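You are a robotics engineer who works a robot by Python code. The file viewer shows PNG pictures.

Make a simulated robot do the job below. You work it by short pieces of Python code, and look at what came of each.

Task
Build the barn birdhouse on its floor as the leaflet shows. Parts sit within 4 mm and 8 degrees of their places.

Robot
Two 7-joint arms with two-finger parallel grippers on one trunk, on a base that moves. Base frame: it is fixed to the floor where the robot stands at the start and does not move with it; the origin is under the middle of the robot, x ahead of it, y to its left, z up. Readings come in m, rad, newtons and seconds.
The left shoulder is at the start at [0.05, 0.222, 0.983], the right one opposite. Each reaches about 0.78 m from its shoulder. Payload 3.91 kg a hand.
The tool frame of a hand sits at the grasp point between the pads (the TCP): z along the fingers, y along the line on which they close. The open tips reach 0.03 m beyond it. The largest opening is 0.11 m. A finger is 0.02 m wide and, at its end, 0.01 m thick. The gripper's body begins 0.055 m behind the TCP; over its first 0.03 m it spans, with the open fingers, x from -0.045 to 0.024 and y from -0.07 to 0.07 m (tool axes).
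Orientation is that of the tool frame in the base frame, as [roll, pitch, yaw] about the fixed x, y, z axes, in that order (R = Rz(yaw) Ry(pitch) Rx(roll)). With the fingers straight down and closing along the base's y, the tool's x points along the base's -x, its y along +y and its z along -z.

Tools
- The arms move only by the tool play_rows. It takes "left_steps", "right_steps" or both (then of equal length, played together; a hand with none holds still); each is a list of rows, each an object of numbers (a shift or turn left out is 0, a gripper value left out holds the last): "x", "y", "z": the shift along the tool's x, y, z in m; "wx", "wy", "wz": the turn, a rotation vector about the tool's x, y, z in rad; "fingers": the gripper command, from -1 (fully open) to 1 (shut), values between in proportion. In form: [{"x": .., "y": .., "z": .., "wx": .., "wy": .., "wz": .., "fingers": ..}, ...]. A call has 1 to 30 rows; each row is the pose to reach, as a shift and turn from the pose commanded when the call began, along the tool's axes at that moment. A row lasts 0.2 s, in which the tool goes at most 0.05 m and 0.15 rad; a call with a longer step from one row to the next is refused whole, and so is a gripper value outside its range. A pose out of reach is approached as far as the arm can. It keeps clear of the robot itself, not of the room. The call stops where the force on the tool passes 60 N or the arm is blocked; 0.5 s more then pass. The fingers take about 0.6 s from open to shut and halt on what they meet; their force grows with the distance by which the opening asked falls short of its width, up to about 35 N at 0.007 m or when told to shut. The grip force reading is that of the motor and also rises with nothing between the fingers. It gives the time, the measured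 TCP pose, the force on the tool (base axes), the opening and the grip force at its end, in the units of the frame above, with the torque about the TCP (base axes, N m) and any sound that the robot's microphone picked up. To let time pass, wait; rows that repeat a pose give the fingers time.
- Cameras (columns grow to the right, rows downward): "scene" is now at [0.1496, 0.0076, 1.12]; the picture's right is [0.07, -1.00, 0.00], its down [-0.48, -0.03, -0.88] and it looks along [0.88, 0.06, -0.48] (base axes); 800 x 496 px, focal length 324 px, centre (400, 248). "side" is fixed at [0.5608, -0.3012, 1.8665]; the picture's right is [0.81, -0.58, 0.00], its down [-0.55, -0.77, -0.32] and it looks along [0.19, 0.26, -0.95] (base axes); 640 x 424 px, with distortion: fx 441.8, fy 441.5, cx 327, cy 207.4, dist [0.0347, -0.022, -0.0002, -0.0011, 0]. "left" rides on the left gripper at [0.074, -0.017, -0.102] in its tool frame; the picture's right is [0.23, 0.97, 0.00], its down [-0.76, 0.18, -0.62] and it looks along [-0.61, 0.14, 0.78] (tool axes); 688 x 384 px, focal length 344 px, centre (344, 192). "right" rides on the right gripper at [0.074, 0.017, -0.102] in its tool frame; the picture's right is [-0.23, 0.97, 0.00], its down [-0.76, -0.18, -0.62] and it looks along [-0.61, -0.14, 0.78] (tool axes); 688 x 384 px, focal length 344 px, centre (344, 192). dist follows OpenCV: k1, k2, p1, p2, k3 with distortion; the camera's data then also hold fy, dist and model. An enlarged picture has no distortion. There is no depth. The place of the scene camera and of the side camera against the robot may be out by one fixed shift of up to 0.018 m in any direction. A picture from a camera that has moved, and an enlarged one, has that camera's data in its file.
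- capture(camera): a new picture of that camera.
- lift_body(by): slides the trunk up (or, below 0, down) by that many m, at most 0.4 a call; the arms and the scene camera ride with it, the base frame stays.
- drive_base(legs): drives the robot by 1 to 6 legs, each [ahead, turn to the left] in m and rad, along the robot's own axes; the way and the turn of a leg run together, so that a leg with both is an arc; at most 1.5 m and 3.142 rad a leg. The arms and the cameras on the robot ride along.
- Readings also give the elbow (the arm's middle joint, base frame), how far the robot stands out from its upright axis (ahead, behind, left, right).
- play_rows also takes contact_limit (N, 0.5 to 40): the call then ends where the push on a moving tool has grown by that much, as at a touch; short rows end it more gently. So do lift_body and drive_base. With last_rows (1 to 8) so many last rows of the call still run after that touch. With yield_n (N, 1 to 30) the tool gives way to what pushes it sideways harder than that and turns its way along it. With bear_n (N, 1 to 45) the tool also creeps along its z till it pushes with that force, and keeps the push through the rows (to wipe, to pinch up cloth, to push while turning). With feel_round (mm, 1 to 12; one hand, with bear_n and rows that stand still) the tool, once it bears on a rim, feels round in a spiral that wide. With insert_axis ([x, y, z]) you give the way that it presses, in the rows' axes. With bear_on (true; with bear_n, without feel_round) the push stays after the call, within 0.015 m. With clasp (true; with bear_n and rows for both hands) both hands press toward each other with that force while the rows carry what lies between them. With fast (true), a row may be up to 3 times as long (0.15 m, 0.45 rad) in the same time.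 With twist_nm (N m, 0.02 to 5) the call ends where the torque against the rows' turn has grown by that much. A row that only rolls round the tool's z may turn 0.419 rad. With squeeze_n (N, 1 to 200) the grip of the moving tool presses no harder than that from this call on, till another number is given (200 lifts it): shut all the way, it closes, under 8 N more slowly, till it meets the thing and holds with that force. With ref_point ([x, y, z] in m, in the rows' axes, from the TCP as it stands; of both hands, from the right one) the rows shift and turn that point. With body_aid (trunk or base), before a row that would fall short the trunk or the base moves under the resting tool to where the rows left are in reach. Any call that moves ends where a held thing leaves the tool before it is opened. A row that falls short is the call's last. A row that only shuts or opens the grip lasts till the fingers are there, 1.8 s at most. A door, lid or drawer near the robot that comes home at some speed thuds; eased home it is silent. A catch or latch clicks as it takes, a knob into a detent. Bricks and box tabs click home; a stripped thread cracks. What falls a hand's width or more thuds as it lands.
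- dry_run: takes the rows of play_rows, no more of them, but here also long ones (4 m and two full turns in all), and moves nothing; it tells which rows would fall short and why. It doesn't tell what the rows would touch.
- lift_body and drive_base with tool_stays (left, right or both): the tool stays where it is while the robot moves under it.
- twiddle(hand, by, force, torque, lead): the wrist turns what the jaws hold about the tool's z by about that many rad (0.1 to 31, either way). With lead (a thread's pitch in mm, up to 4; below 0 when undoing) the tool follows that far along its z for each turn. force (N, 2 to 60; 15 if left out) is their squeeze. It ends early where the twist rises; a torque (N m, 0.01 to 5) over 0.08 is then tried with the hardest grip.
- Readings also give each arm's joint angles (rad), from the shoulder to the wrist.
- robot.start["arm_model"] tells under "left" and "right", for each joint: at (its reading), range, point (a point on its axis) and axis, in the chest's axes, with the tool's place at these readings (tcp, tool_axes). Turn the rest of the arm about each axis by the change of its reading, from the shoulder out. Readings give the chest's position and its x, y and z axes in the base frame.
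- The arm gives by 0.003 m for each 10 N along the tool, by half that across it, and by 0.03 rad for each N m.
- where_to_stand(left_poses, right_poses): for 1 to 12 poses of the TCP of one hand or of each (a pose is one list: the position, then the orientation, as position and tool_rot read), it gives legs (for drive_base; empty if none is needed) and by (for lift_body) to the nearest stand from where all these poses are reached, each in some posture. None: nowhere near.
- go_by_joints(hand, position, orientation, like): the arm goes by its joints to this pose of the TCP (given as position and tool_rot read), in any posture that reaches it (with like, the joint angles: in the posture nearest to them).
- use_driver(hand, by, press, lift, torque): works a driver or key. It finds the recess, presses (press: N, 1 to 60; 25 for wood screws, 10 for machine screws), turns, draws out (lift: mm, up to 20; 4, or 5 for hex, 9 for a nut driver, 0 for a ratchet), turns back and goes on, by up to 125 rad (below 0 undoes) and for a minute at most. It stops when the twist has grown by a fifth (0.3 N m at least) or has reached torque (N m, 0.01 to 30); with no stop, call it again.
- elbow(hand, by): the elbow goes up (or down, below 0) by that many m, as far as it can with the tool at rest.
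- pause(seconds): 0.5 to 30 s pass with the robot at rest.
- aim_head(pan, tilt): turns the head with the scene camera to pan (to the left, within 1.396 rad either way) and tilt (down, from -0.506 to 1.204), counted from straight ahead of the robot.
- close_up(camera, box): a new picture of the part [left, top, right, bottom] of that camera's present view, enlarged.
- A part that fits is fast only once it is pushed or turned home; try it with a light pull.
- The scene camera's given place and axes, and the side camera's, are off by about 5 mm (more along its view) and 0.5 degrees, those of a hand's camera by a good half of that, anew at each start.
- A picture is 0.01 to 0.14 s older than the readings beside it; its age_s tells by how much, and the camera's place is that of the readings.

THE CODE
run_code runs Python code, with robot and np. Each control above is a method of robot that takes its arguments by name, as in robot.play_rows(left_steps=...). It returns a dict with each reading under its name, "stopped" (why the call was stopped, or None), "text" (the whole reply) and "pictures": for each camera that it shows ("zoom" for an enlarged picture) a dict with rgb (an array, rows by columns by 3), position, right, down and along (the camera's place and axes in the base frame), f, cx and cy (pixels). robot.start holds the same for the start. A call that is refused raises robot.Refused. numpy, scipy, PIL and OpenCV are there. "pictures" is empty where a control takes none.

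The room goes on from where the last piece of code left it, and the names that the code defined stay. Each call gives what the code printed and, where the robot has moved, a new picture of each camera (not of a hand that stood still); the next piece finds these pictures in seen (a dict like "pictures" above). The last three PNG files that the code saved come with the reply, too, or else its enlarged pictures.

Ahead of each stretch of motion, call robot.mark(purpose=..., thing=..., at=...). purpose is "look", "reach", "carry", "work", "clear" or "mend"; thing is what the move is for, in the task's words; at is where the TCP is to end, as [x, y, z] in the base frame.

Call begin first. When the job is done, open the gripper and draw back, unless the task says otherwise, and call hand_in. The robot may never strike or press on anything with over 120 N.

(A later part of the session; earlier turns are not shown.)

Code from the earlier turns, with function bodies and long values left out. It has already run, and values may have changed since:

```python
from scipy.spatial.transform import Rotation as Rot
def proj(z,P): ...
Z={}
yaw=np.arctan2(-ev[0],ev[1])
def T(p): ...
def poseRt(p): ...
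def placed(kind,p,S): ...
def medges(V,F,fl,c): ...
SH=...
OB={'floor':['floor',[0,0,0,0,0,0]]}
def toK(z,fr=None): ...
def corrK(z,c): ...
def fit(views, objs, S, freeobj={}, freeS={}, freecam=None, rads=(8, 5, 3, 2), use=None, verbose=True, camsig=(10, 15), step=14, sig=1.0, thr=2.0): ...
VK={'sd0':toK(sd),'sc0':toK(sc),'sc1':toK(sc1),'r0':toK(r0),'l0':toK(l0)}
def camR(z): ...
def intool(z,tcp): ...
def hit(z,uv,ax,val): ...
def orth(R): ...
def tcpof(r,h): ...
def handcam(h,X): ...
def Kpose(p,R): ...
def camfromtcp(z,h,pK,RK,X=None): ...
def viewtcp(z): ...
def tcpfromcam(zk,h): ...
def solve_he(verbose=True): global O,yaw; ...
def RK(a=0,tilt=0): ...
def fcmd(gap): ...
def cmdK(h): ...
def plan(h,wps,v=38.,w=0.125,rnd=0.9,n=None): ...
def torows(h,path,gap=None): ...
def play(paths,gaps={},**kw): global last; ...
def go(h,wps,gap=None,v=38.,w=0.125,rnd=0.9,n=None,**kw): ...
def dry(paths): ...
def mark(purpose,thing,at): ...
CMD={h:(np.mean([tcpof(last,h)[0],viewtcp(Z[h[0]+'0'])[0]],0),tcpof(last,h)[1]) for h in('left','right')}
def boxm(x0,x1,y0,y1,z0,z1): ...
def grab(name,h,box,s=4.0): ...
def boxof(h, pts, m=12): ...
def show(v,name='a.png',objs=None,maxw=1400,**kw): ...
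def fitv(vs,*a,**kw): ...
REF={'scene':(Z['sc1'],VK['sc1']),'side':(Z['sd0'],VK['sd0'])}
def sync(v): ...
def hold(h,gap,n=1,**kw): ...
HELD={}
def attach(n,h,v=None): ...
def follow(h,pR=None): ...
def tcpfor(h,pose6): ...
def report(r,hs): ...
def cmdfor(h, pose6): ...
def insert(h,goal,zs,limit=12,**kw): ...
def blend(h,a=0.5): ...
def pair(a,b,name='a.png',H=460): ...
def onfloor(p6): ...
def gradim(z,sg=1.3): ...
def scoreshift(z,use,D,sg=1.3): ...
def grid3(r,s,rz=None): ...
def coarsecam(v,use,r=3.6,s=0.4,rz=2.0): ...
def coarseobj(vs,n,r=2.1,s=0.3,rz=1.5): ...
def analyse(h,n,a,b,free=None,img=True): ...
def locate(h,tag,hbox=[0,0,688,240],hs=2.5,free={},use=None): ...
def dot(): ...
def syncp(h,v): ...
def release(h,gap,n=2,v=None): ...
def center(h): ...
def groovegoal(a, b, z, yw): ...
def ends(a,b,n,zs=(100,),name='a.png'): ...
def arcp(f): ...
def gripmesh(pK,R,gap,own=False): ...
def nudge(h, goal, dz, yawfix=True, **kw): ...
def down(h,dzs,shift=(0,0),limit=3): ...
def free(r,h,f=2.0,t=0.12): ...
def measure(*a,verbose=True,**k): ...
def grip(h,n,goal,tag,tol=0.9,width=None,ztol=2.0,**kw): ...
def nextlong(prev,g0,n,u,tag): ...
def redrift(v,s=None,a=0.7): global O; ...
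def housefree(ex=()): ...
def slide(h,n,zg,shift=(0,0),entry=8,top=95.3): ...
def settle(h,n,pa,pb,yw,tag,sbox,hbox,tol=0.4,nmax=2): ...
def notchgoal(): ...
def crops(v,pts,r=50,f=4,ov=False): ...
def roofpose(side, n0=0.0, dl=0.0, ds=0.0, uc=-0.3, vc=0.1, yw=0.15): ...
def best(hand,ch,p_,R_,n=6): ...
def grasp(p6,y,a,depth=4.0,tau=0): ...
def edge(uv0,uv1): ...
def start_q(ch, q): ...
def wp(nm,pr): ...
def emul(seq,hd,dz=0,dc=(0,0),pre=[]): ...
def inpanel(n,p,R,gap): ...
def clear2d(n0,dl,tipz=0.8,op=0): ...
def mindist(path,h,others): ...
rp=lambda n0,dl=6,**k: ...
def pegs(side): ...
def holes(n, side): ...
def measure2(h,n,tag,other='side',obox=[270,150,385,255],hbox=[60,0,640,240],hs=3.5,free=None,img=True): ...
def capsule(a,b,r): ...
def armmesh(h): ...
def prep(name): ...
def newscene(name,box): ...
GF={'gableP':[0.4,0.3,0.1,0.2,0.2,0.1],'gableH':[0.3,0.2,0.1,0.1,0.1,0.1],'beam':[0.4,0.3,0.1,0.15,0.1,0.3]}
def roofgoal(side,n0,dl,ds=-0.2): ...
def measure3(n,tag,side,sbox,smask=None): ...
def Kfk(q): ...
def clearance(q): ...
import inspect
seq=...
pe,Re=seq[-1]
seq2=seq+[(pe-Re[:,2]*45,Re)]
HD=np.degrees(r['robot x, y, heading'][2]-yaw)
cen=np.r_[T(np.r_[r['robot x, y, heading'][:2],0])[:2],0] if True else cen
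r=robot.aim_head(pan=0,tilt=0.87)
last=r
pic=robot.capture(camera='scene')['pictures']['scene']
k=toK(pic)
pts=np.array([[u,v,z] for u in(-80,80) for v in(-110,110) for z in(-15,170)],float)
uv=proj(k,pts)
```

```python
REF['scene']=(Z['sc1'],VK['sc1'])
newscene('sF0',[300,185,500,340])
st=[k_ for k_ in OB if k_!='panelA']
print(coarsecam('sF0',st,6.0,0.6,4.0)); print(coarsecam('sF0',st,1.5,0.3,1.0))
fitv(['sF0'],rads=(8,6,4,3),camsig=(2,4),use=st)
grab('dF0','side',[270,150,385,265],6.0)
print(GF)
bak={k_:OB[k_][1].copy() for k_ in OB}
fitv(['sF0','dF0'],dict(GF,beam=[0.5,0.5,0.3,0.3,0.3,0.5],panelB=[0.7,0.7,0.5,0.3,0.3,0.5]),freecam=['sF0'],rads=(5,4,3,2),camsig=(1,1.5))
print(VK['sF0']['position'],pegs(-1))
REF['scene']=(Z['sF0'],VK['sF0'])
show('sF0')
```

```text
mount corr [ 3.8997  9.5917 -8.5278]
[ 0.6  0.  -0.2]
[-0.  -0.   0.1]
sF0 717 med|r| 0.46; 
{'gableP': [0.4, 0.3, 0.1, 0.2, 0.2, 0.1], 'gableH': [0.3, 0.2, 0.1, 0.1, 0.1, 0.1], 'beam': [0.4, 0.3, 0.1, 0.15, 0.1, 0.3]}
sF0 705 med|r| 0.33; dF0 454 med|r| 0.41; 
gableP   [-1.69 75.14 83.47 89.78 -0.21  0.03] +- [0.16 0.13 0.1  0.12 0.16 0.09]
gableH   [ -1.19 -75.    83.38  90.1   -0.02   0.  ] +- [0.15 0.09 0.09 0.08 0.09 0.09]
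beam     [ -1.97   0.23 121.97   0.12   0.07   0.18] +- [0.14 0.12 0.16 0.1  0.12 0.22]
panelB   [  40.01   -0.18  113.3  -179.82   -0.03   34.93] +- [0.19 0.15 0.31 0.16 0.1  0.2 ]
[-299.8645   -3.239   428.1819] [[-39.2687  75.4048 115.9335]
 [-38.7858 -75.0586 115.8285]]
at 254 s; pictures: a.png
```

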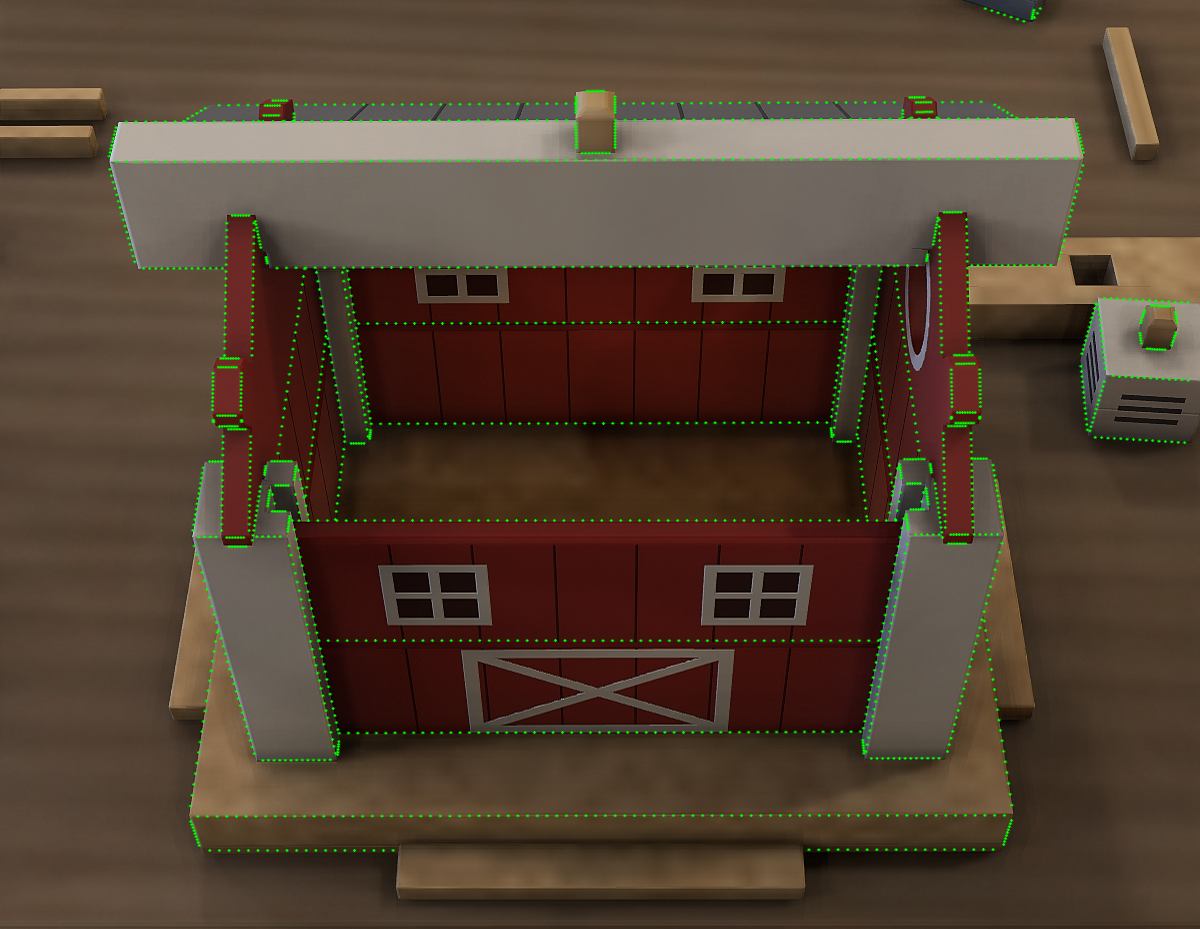

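```python
wps=[(np.array([-20,-250,240.]),RK(-110)),tcpfor('right',roofpose(-1,70,0)),tcpfor('right',roofgoal(-1,35,7.2)),tcpfor('right',roofgoal(-1,20,7.2))]
path=plan('right',wps,v=36); print(len(path))
print(mindist(path,'right',['gableP','gableH','beam','panelB','post1','post3']))
print([np.round(p_,0).tolist() for p_,_ in path])
dry({'right':path})
```

```text
18
[304.0, 269.0, 234.0, 200.0, 167.0, 136.0, 108.0, 83.0, 60.0, 46.0, 45.0, 45.0, 37.0, 41.0, 47.0, 46.0, 22.0, 8.0]
[[-42.0, -481.0, 203.0], [-38.0, -446.0, 208.0], [-35.0, -412.0, 214.0], [-32.0, -377.0, 219.0], [-29.0, -342.0, 225.0], [-25.0, -307.0, 231.0], [-22.0, -272.0, 236.0], [-24.0, -237.0, 238.0], [-33.0, -204.0, 233.0], [-43.0, -170.0, 228.0], [-53.0, -136.0, 222.0], [-62.0, -102.0, 217.0], [-72.0, -69.0, 212.0], [-81.0, -35.0, 207.0], [-91.0, -1.0, 201.0], [-96.0, 26.0, 191.0], [-82.0, 30.0, 164.0], [-75.0, 30.0, 153.0]]
every row is in reach
at 254 s; pictures: scene, side
```

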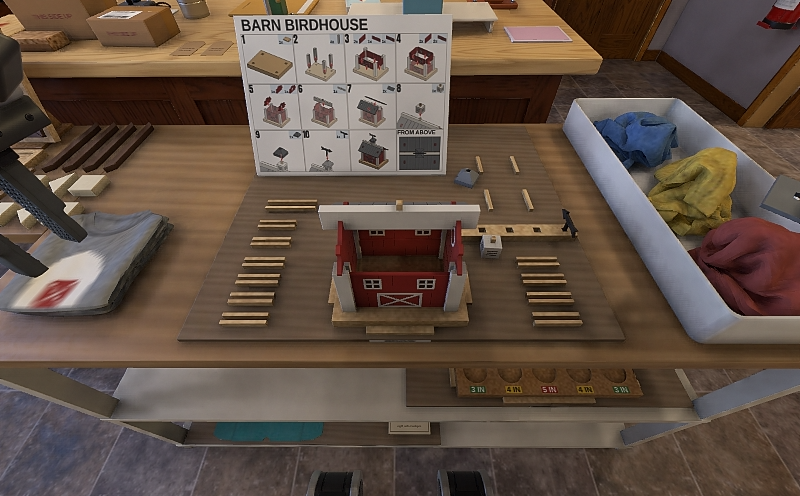

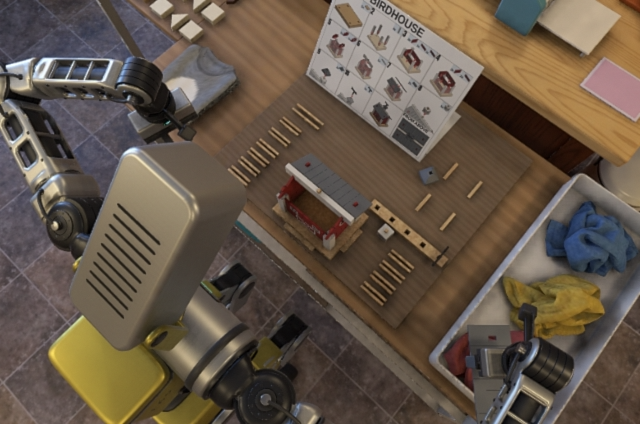

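```python
wps=[(np.array([-20,-250,240.]),RK(-110)),tcpfor('right',roofpose(-1,70,0)),tcpfor('right',roofgoal(-1,38,7.2)),tcpfor('right',roofgoal(-1,22,7.2))]
path=plan('right',wps,v=34); print(len(path),mindist(path,'right',['gableP','gableH','beam','panelB','post1','post3']))
r=play({'right':path}); follow('right')
```

```text
19 [305.0, 272.0, 239.0, 206.0, 175.0, 146.0, 118.0, 94.0, 71.0, 52.0, 45.0, 45.0, 44.0, 37.0, 41.0, 47.0, 46.0, 23.0, 10.0]
right t 258.3 K [-75.6  29.3 155.5] off cmd [ 0.6 -0.9  1.1] [0.12 0.17 0.09] F [ 0.3 -0.9  0.1] T [ 0.    0.01 -0.03] gap 0.0806 34.8 q [ 1.77  0.05 -1.82  2.21 -2.16  1.68  0.63]
at 258 s; pictures: scene, right, side
```

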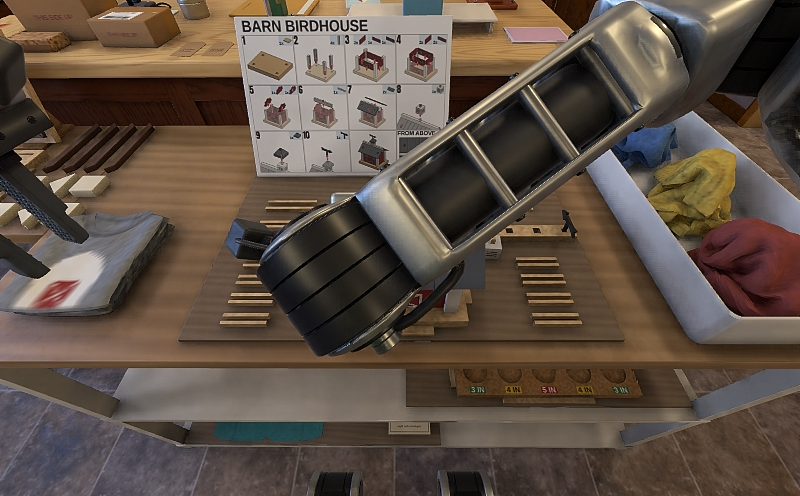

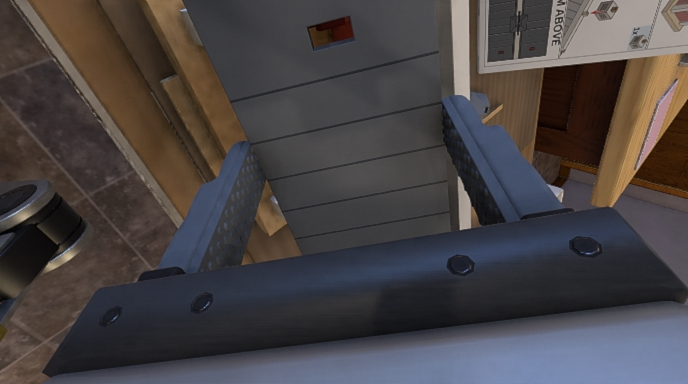

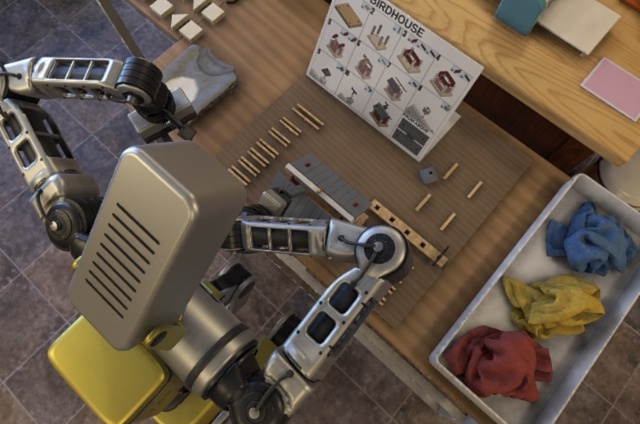

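```python
grab('rF1','right',[60,0,640,260],3.5); grab('dF1','side',[255,145,385,260],6.0); grab('sF1','scene',[400,215,520,345],6.0)
follow('right',tcpfromcam(VK['rF1'],'right'))
for v_ in('rF1','dF1','sF1'): prep(v_)
show('rF1','a.png'); show('dF1','b.png'); show('sF1','c.png')
```

```text
at 258 s; pictures: a.png, b.png, c.png
```

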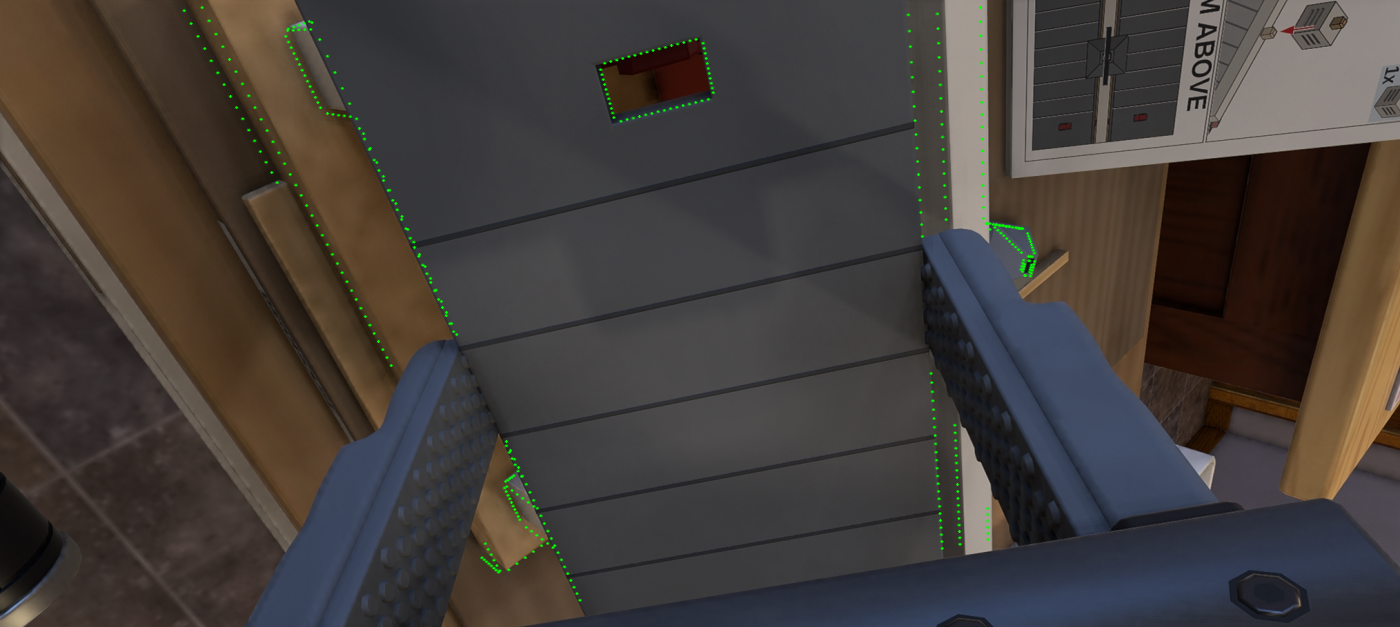

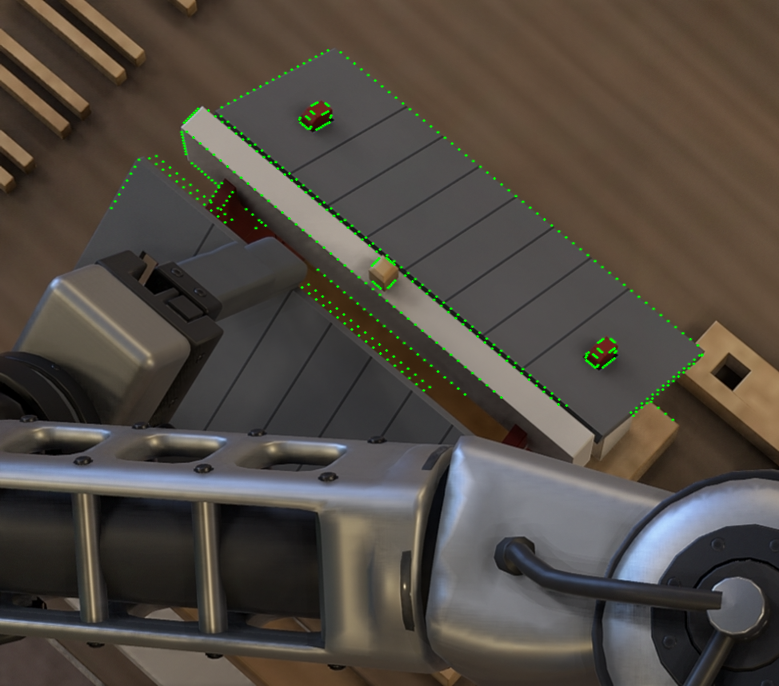

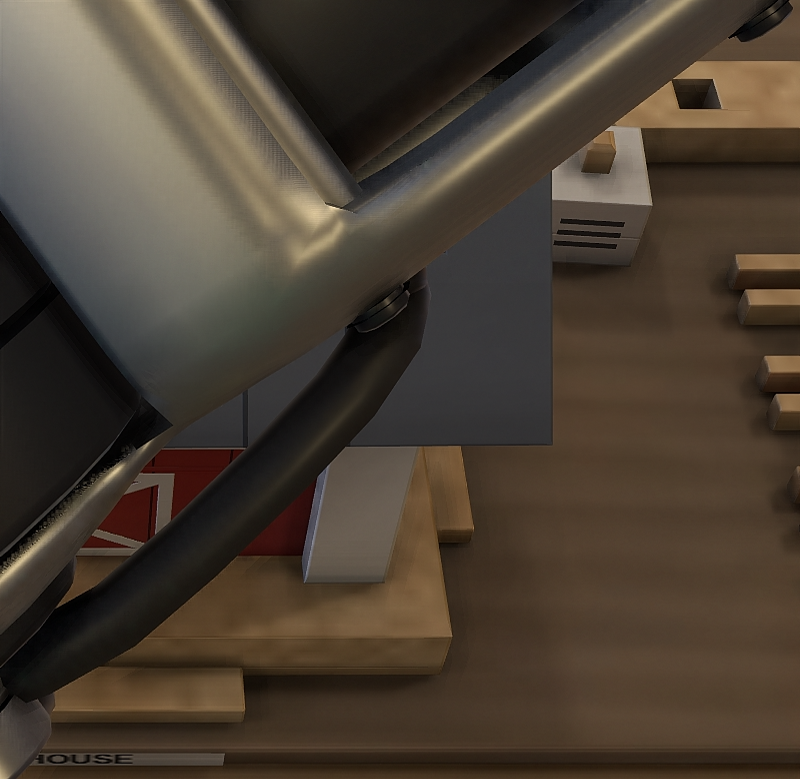

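```python
SM=[(200,100),(700,100),(529,222),(468,262),(468,272),(459,287),(427,316),(404,335),(404,360),(200,360)]
E,A=measure3('panelA','F2',-1,[400,215,520,345],SM)
print(OB['panelA'][1],roofgoal(-1,22,7.2))
show('rF2','a.png'); show('dF2','b.png'); show('sF2','c.png')
```

```text
coarse [-3.  -0.3  0.9] tcp seen [-78.1   29.27 155.36] read [-75.94  29.78 155.28]
in hand [-29.91  -0.23  30.39] [[0.002, 1.0, 0.002], [1.0, -0.002, -0.001], [-0.001, 0.002, -1.0]]
holes (left,right) s,v,n: [[1.43, -0.87, 24.98], [0.98, -0.36, 24.8]] steep 42.11
[-57.7353  -0.4361 132.5449   0.3664   0.2681 -42.1103] [-54.9209   0.1468 130.9803   0.1861   0.137  -42.1998]
at 258 s; pictures: a.png, b.png, c.png
```

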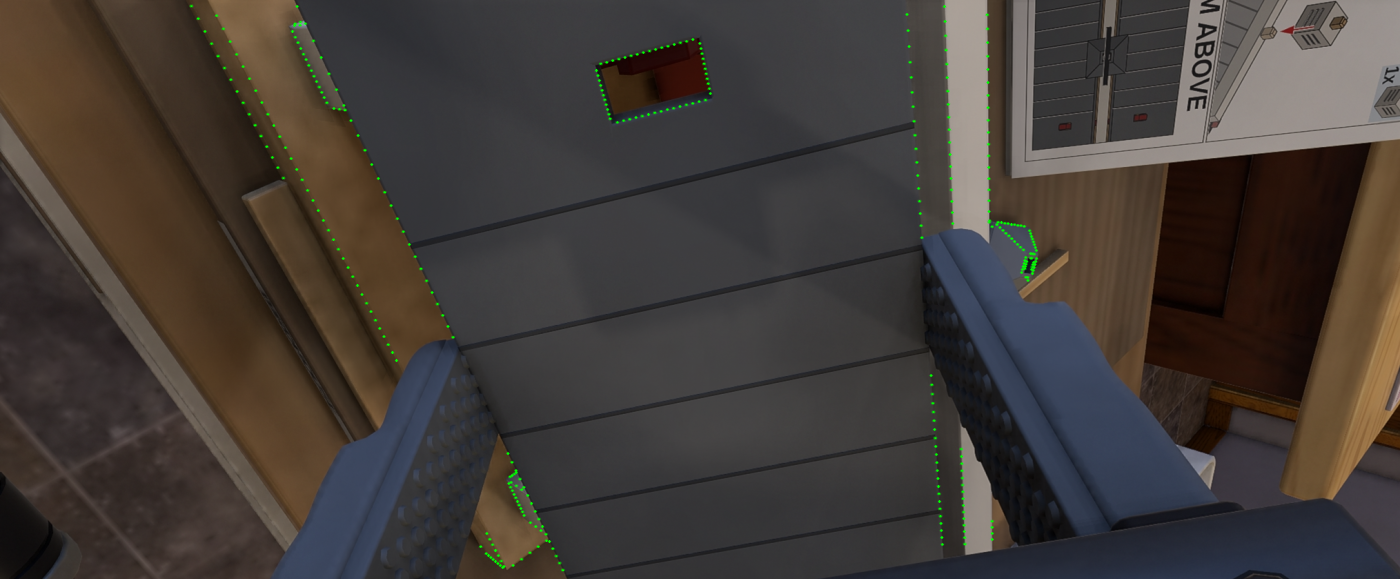

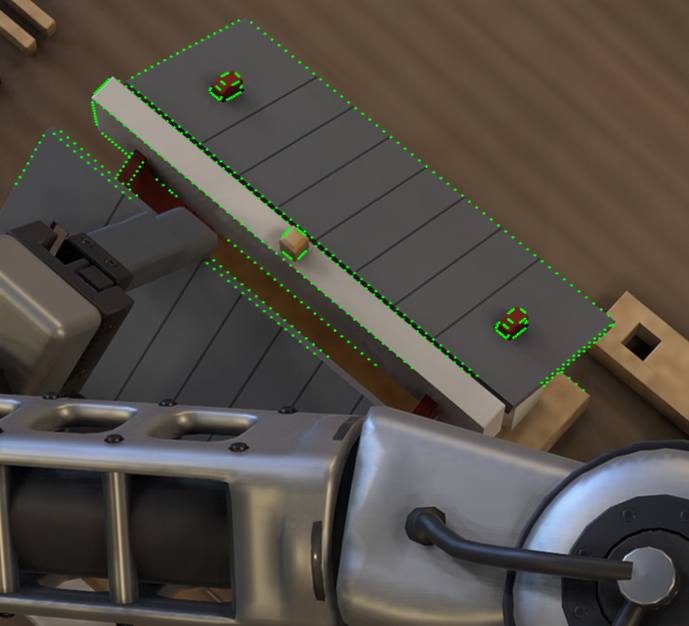

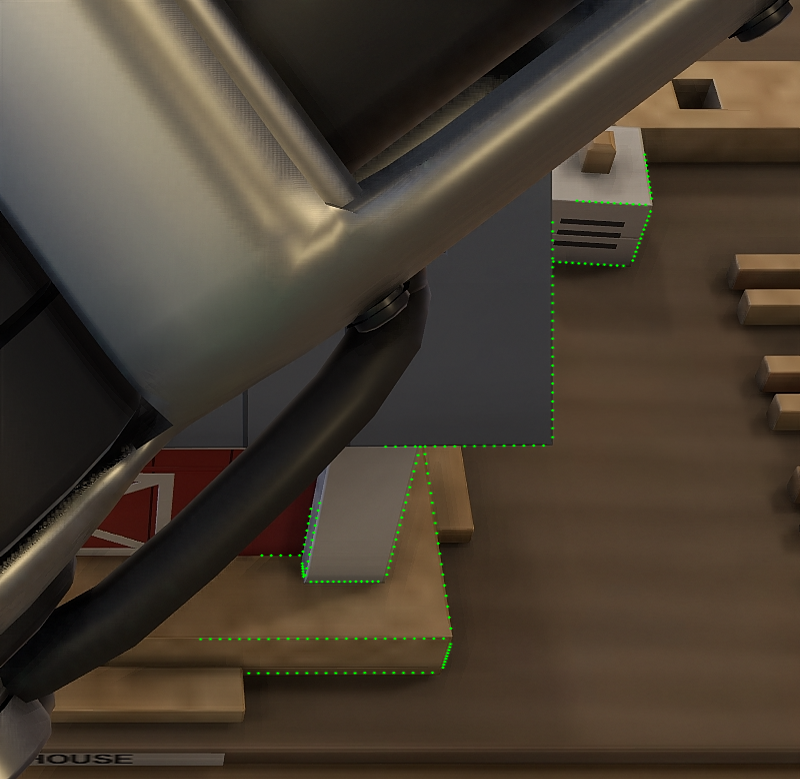

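```python
g=roofgoal(-1,13.5,7.2); r=play({'right':[cmdfor('right',roofgoal(-1,17,7.2)),cmdfor('right',g)]}); OB['panelA'][1]=g
E,A=measure3('panelA','F3',-1,[400,215,520,345],SM)
show('rF3','a.png'); pair('dF3','sF3','b.png',H=600)
```

```text
right t 259.1 K [-69.4  30.9 148.9] off cmd [-1.   0.1  3.1] [0.12 0.37 0.27] F [-0.3  0.1 -0.7] T [-0.   -0.02  0.02] gap 0.0806 34.6 q [ 1.76  0.05 -1.85  2.18 -2.18  1.66  0.61]
coarse [-1.8 -0.  -0.6] tcp seen [-70.84  30.84 146.77] read [-69.37  30.81 147.67]
in hand [-29.9   -0.22  30.35] [[0.002, 1.0, 0.002], [1.0, -0.002, -0.002], [-0.002, 0.002, -1.0]]
holes (left,right) s,v,n: [[0.41, 0.69, 13.75], [-0.09, 1.2, 13.67]] steep 42.08
at 259 s; pictures: scene, right, side, a.png, b.png
```

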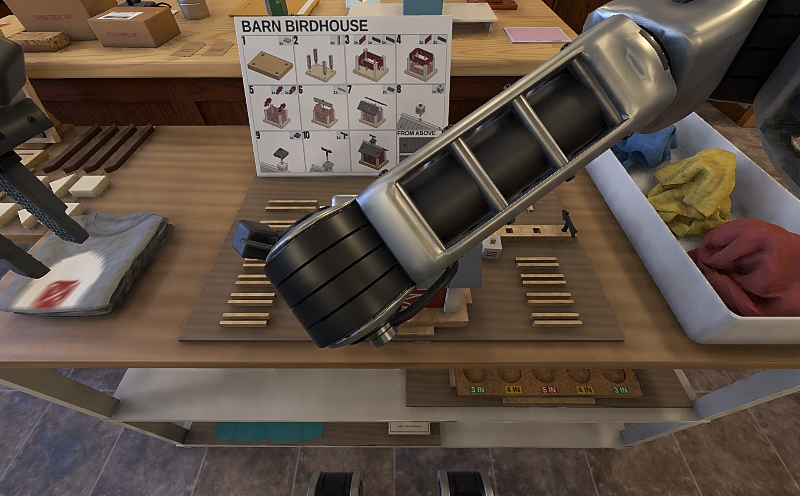

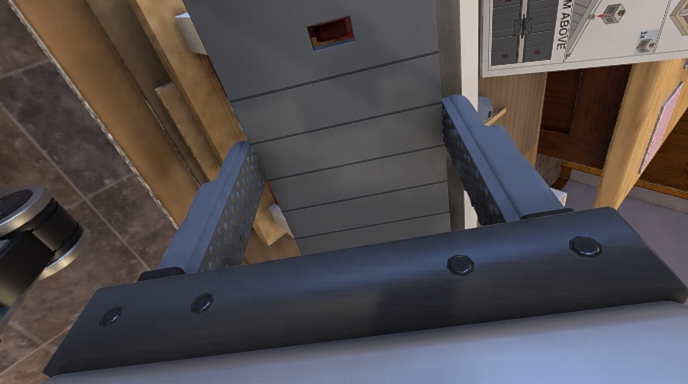

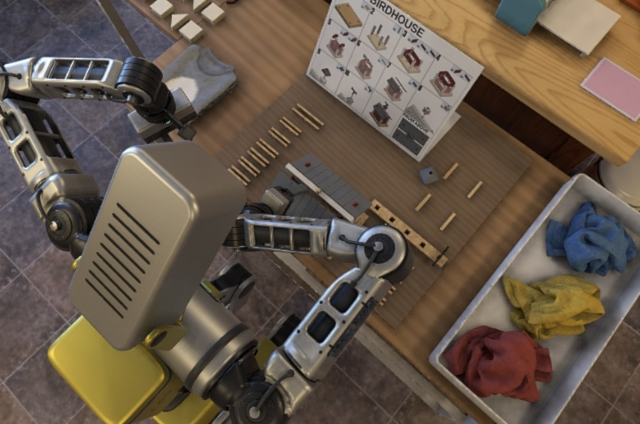

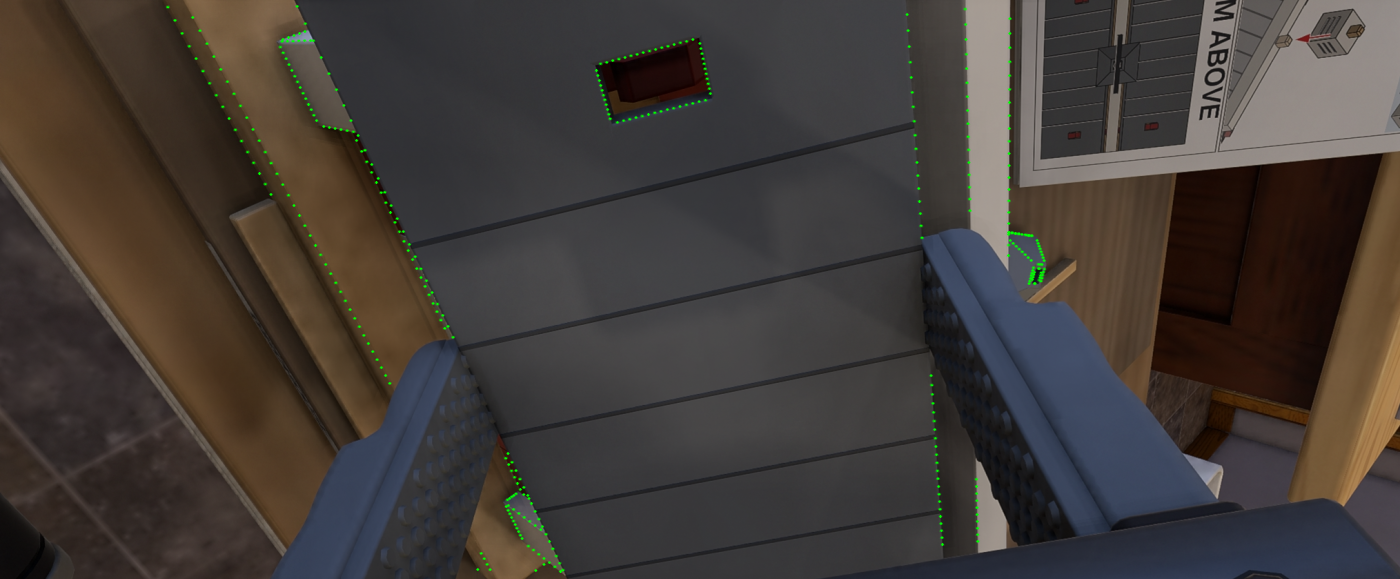

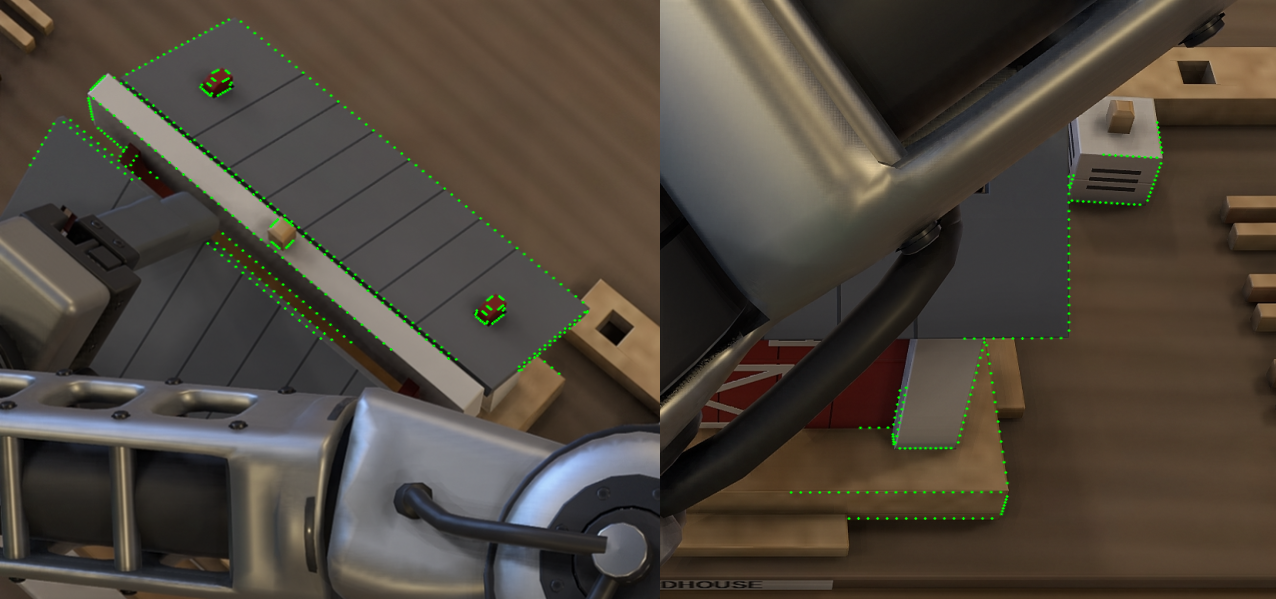

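```python
path=[cmdfor('right',roofgoal(-1,n0,7.2)+[0,0.15,0,0,0,0]) for n0 in(12.5,10.5,8.3,6.2)]
r=play({'right':path},contact_limit=2.0); follow('right')
E,A=measure3('panelA','F4',-1,[400,215,520,345],SM)
show('rF4','a.png'); pair('dF4','sF4','b.png',H=600)
```

```text
right t 260.2 K [-64.6  28.6 142.2] off cmd [-0.8 -1.5  2.3] [-0.04  0.03  0.16] F [ 0.7  0.5 -0.1] T [ 0.    0.01 -0.02] gap 0.0806 35.0 q [ 1.74  0.05 -1.87  2.17 -2.21  1.65  0.62]
coarse [-1.5  0.9 -1.8] tcp seen [-65.86  29.98 140.81] read [-64.25  29.05 142.08]
in hand [-29.92  -0.21  30.46] [[0.003, 1.0, 0.002], [1.0, -0.003, 0.0], [0.0, 0.002, -1.0]]
holes (left,right) s,v,n: [[-0.49, -0.3, 5.93], [-0.55, 0.18, 6.13]] steep 42.37
at 260 s; pictures: scene, right, side, a.png, b.png
```

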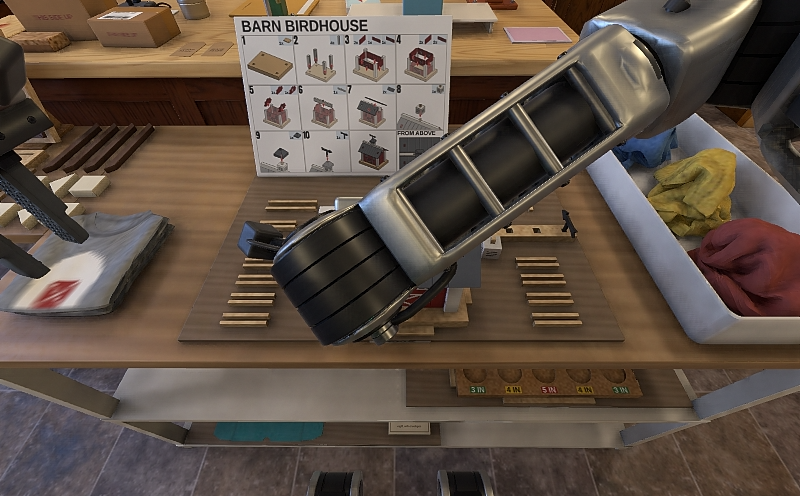

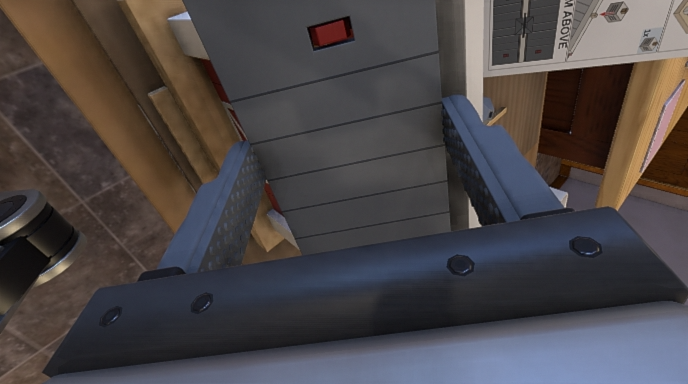

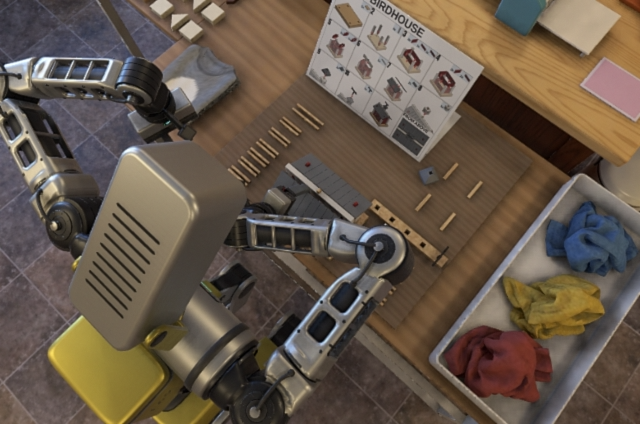

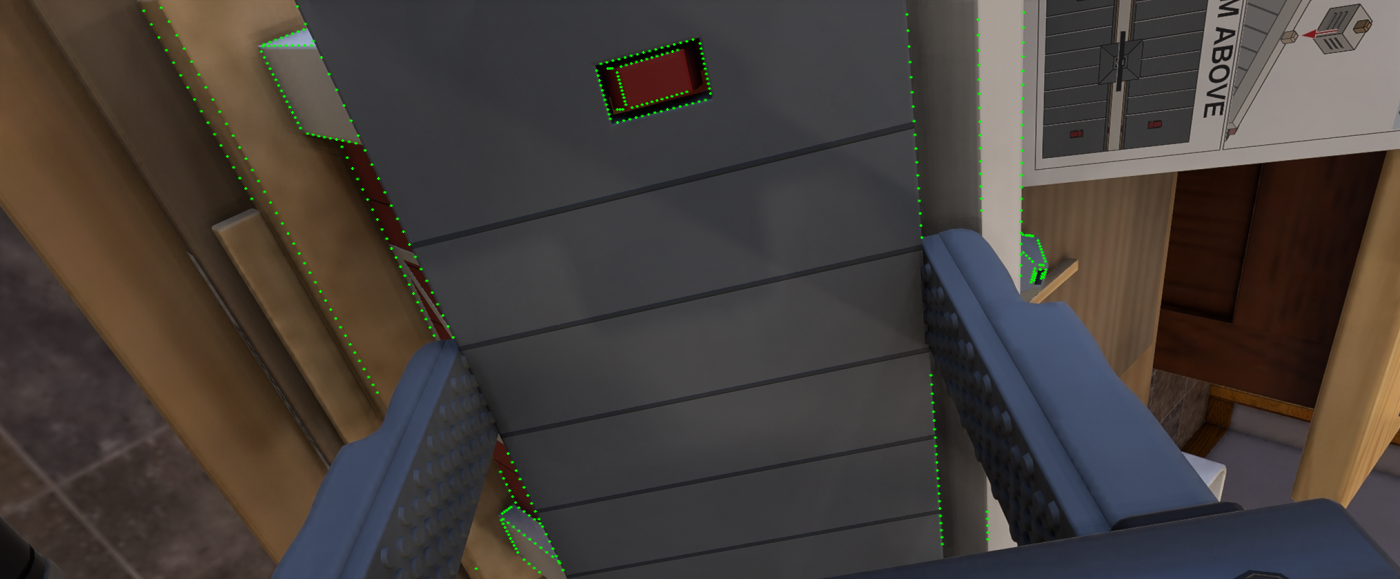

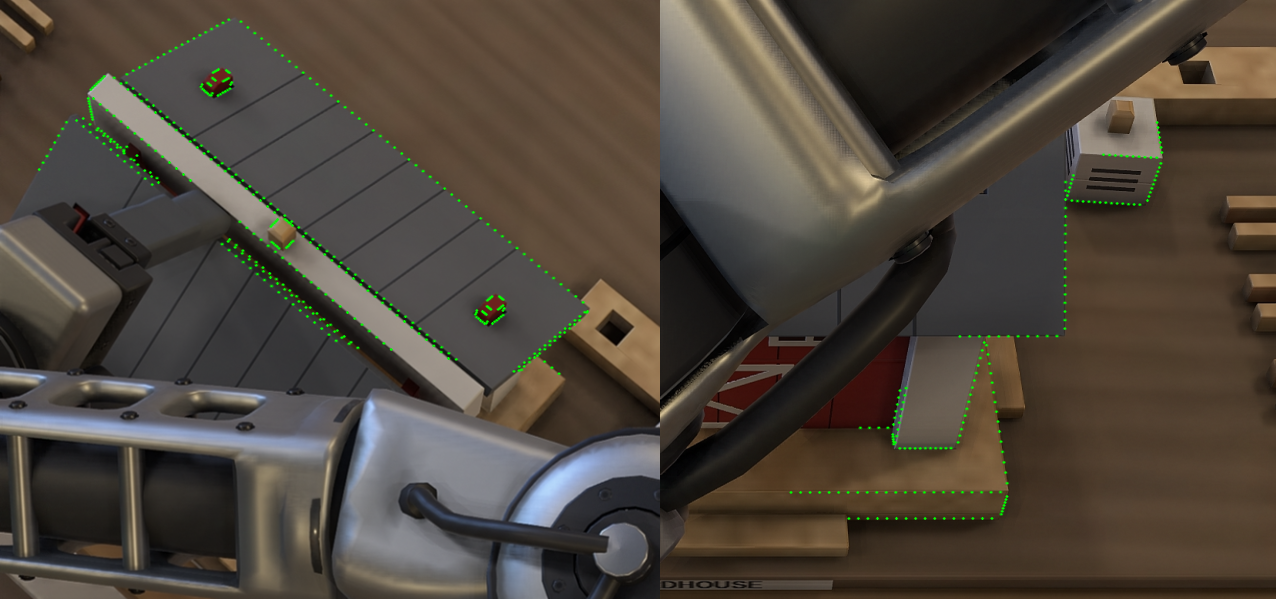

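```python
p,R=tcpfromcam(VK['rF4'],'right'); Rb,tb=poseRt(OB['beam'][1])
corner=tb+Rb@[-SH['bw']/2,30,SH['beh']]; print('beam corner',corner,'in tool',(corner-p)@R, 'tool y',R[:,1])
for op in(0,2.4): print(clear2d(6,7.3,op=op))
print(cmdK('right')[0],p)
```

```text
beam corner [ -8.1453  30.0619 153.5696] in tool [ 0.0876 51.2421 29.4717] tool y [ 0.7388 -0.0015  0.674 ]
corner dx 1.5 dz 0.4, finger to beam side 1.4 (z -0.7), eave gap 2.2
corner dx -0.9 dz 0.4, finger to beam side -0.4 (z 0.9), eave gap 2.2
[-63.7623  30.0583 139.8973] [-65.8638  29.9761 140.8059]
at 260 s; pictures: none, as the robot has not moved
```

```python
pc,Rc=cmdK('right'); y_,z_=Rc[:,1],Rc[:,2]
mark('clear','near roof panel',pc-z_*60)
path=[(pc-0.7*y_-1.0*z_,Rc),(pc-1.3*y_-1.8*z_,Rc),(pc-1.5*y_-2.2*z_,Rc),(pc-1.5*y_-2.2*z_,Rc)]
rows=torows('right',path) if False else None
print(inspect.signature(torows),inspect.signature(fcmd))
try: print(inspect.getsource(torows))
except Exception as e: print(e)
import dis
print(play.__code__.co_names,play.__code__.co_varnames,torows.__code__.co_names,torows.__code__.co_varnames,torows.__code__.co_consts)
```

```text
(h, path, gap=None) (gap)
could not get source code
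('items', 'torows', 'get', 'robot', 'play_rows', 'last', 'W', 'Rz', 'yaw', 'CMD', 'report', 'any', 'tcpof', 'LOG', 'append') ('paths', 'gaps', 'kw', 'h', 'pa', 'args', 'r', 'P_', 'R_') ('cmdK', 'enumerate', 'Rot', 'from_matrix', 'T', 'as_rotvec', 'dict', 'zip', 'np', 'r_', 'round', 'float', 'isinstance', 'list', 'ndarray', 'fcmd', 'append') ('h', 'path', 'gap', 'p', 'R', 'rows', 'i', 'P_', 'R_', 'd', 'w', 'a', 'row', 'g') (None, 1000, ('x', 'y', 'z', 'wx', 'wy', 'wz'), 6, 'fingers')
at 260 s; pictures: none, as the robot has not moved
```

```python
r=play({'right':path[:3]},{'right':[0,85.5,85.5]}); HELD.pop('right',None)
OB['panelA'][1]=roofgoal(-1,0.2,0,ds=0.5)
grab('rF5','right',[60,0,640,260],3.5); grab('dF5','side',[255,145,385,260],6.0); grab('sF5','scene',[400,215,520,345],6.0)
VK['sF5']['extra']=VK['sF5']['extra'][:-6]; VK['sF5']['mask']=[[((u-400)*6+VK['sF5']['cx'],(v-248)*6+VK['sF5']['cy']) for u,v in SM]]
VK['rF5']['position']=VK['rF5']['position']+[-1.6,0.9,-1.3]; prep('rF5')
show('rF5','a.png'); pair('dF5','sF5','b.png',H=600)
```

```text
right t 261.3 K [-67.9  29.1 141.6] off cmd [-1.6 -1.   1.1] [0.02 0.03 0.1 ] F [ 0.4 -0.9 -0.5] T [ 0.02  0.01 -0.01] gap 0.0858 0.1 q [ 1.74  0.04 -1.86  2.18 -2.21  1.66  0.63]
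at 261 s; pictures: scene, right, side, a.png, b.png
```

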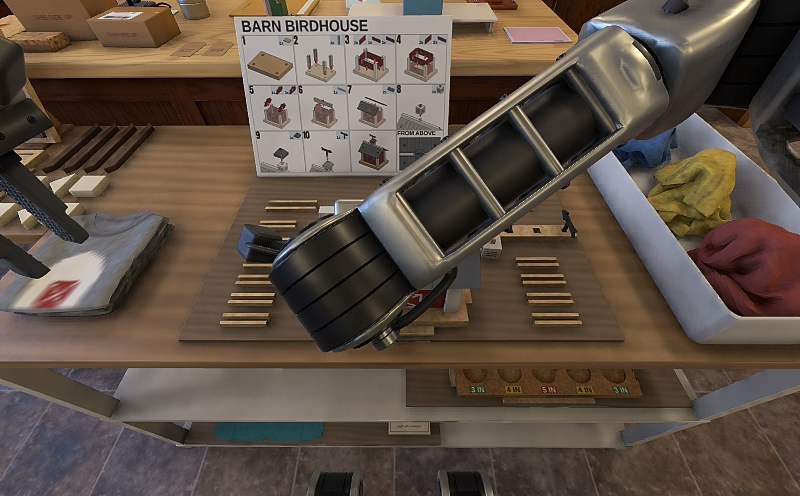

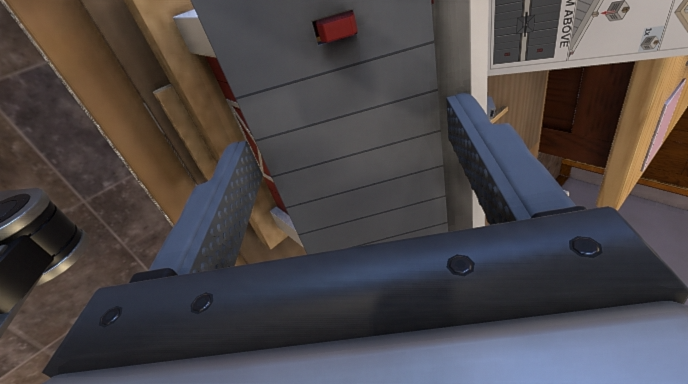

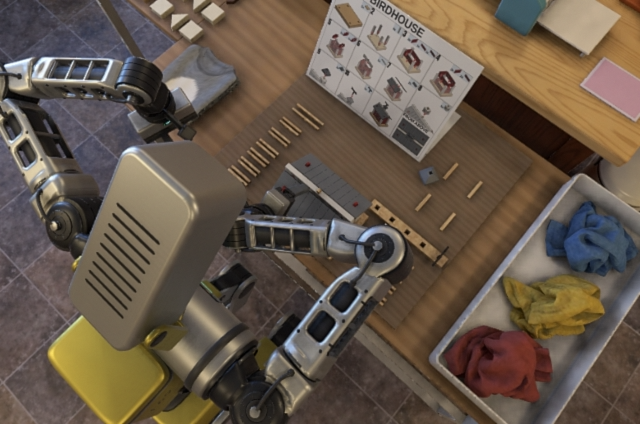

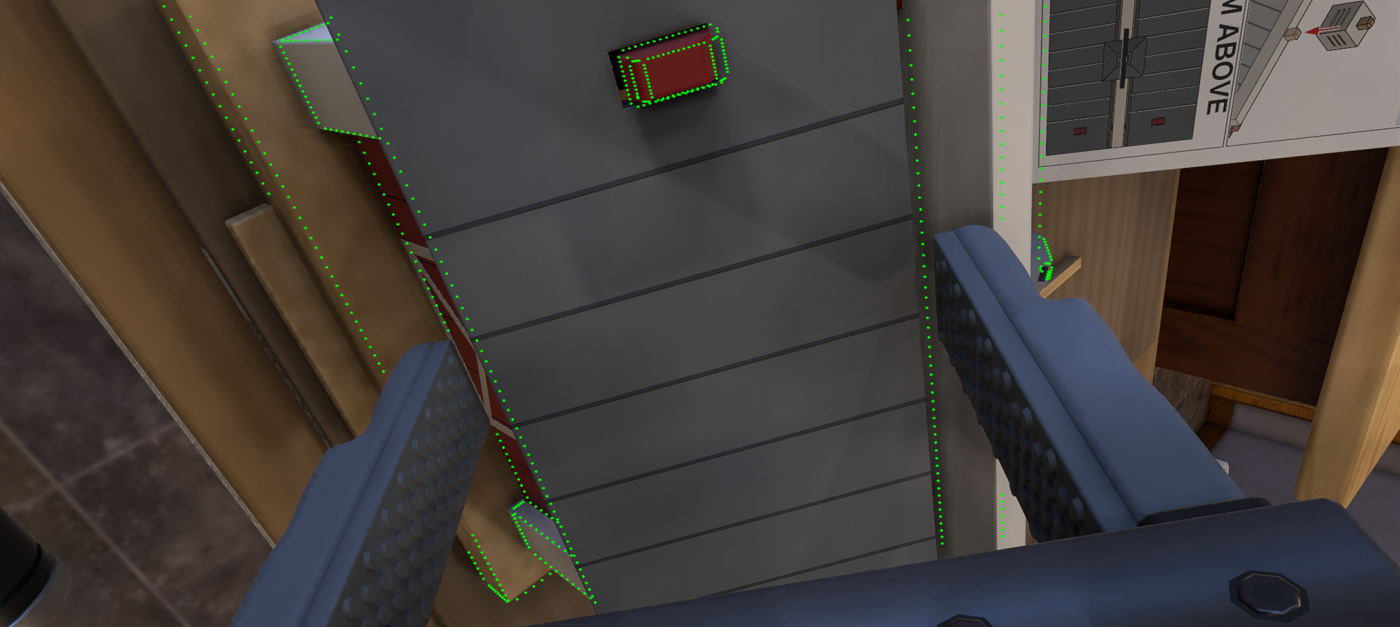

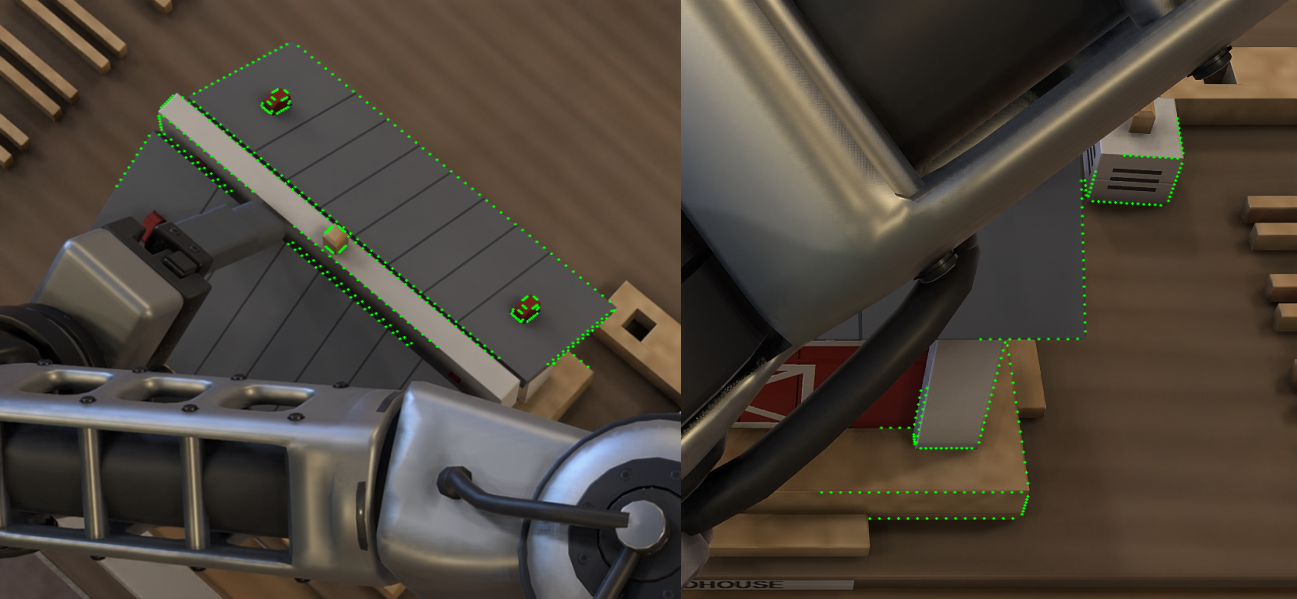

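```python
print(np.round(RK(-90,20),3)); print(np.round(RK(0,20),3))
def RT(a,tau):
    # tau>0: the body leans away from the camera's side
    return RK(a)@Rot.from_euler('y',tau,degrees=True).as_matrix()
print(np.round(RT(-90,20),3))
from scipy.spatial import cKDTree
def surf(V,F,step=4.0):
    out=[]
    for f in F:
        f=list(f)
        for i in range(1,len(f)-1):
            a,b,c=V[f[0]],V[f[i]],V[f[i+1]]; n=int(max(np.linalg.norm(b-a),np.linalg.norm(c-a))/step)+1
            g=np.array([(i_,j_) for i_ in range(n+1) for j_ in range(n+1-i_)])/n
            out.append(a+g[:,:1]*(b-a)+g[:,1:]*(c-a))
    return np.concatenate(out)
def cloud(names,step=3.0): return np.concatenate([surf(m[0],m[1],step) for k_ in names for m in placed(OB[k_][0],OB[k_][1],SH)])
HOUSE=['panelA','panelB','beam','post1','post2','post3','post4','gableH','gableP','floor']
TH=cKDTree(cloud(HOUSE))
GP={}
def gpts(gap):
    if gap not in GP: GP[gap]=np.concatenate([surf(m[0],m[1],5.0) for m in gripmesh(np.zeros(3),np.eye(3),gap)])
    return GP[gap]
def gclear(p,R,gap,tree): return float(tree.query(gpts(gap)@R.T+p)[0].min())
def tipgrasp(n,a,tau,low,x=0):
    # TCP so that the fingertips' lowest corner is 'low' over the part's underside, pads' middle over its axis
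    Ro,to=poseRt(OB[n][1]); R=Ro@RT(a,tau); tip=to+Ro@[0,0,low+9.6*abs(np.sin(np.radians(tau)))]+x*(Ro@RK(a))[:,0]
    return tip-31.0*R[:,2],R
for a,tau in[(-90,0),(-90,15),(-90,20),(-90,25),(-90,30),(-270,0),(0,0)]:
    p,R=tipgrasp('cupola',a,tau,18.8); print(a,tau,np.round(p,1),np.round(R[:,2],2),'house clearance',round(gclear(p,R,42,TH),1))
```

```text
[[-0.     1.     0.   ]
 [ 0.94   0.    -0.342]
 [-0.342  0.    -0.94 ]]
[[-0.94   0.     0.342]
 [ 0.     1.     0.   ]
 [-0.342  0.    -0.94 ]]
[[-0.     1.    -0.   ]
 [ 0.94   0.     0.342]
 [ 0.342  0.    -0.94 ]]
-90 0 [  71.6 -159.3   29.7] [ 0.  0. -1.] house clearance 0.1
-90 15 [  71.  -167.3   31.1] [ 0.02  0.26 -0.97] house clearance 13.3
-90 20 [  70.8 -169.9   31.1] [ 0.03  0.34 -0.94] house clearance 20.4
-90 25 [  70.6 -172.3   30.8] [ 0.03  0.42 -0.91] house clearance 28.2
-90 30 [  70.4 -174.7   30.3] [ 0.04  0.5  -0.87] house clearance 37.9
-270 0 [  71.6 -159.3   29.7] [ 0.  0. -1.] house clearance 10.4
0 0 [  71.6 -159.3   29.7] [ 0.  0. -1.] house clearance 0.4
at 261 s; pictures: none, as the robot has not moved
```

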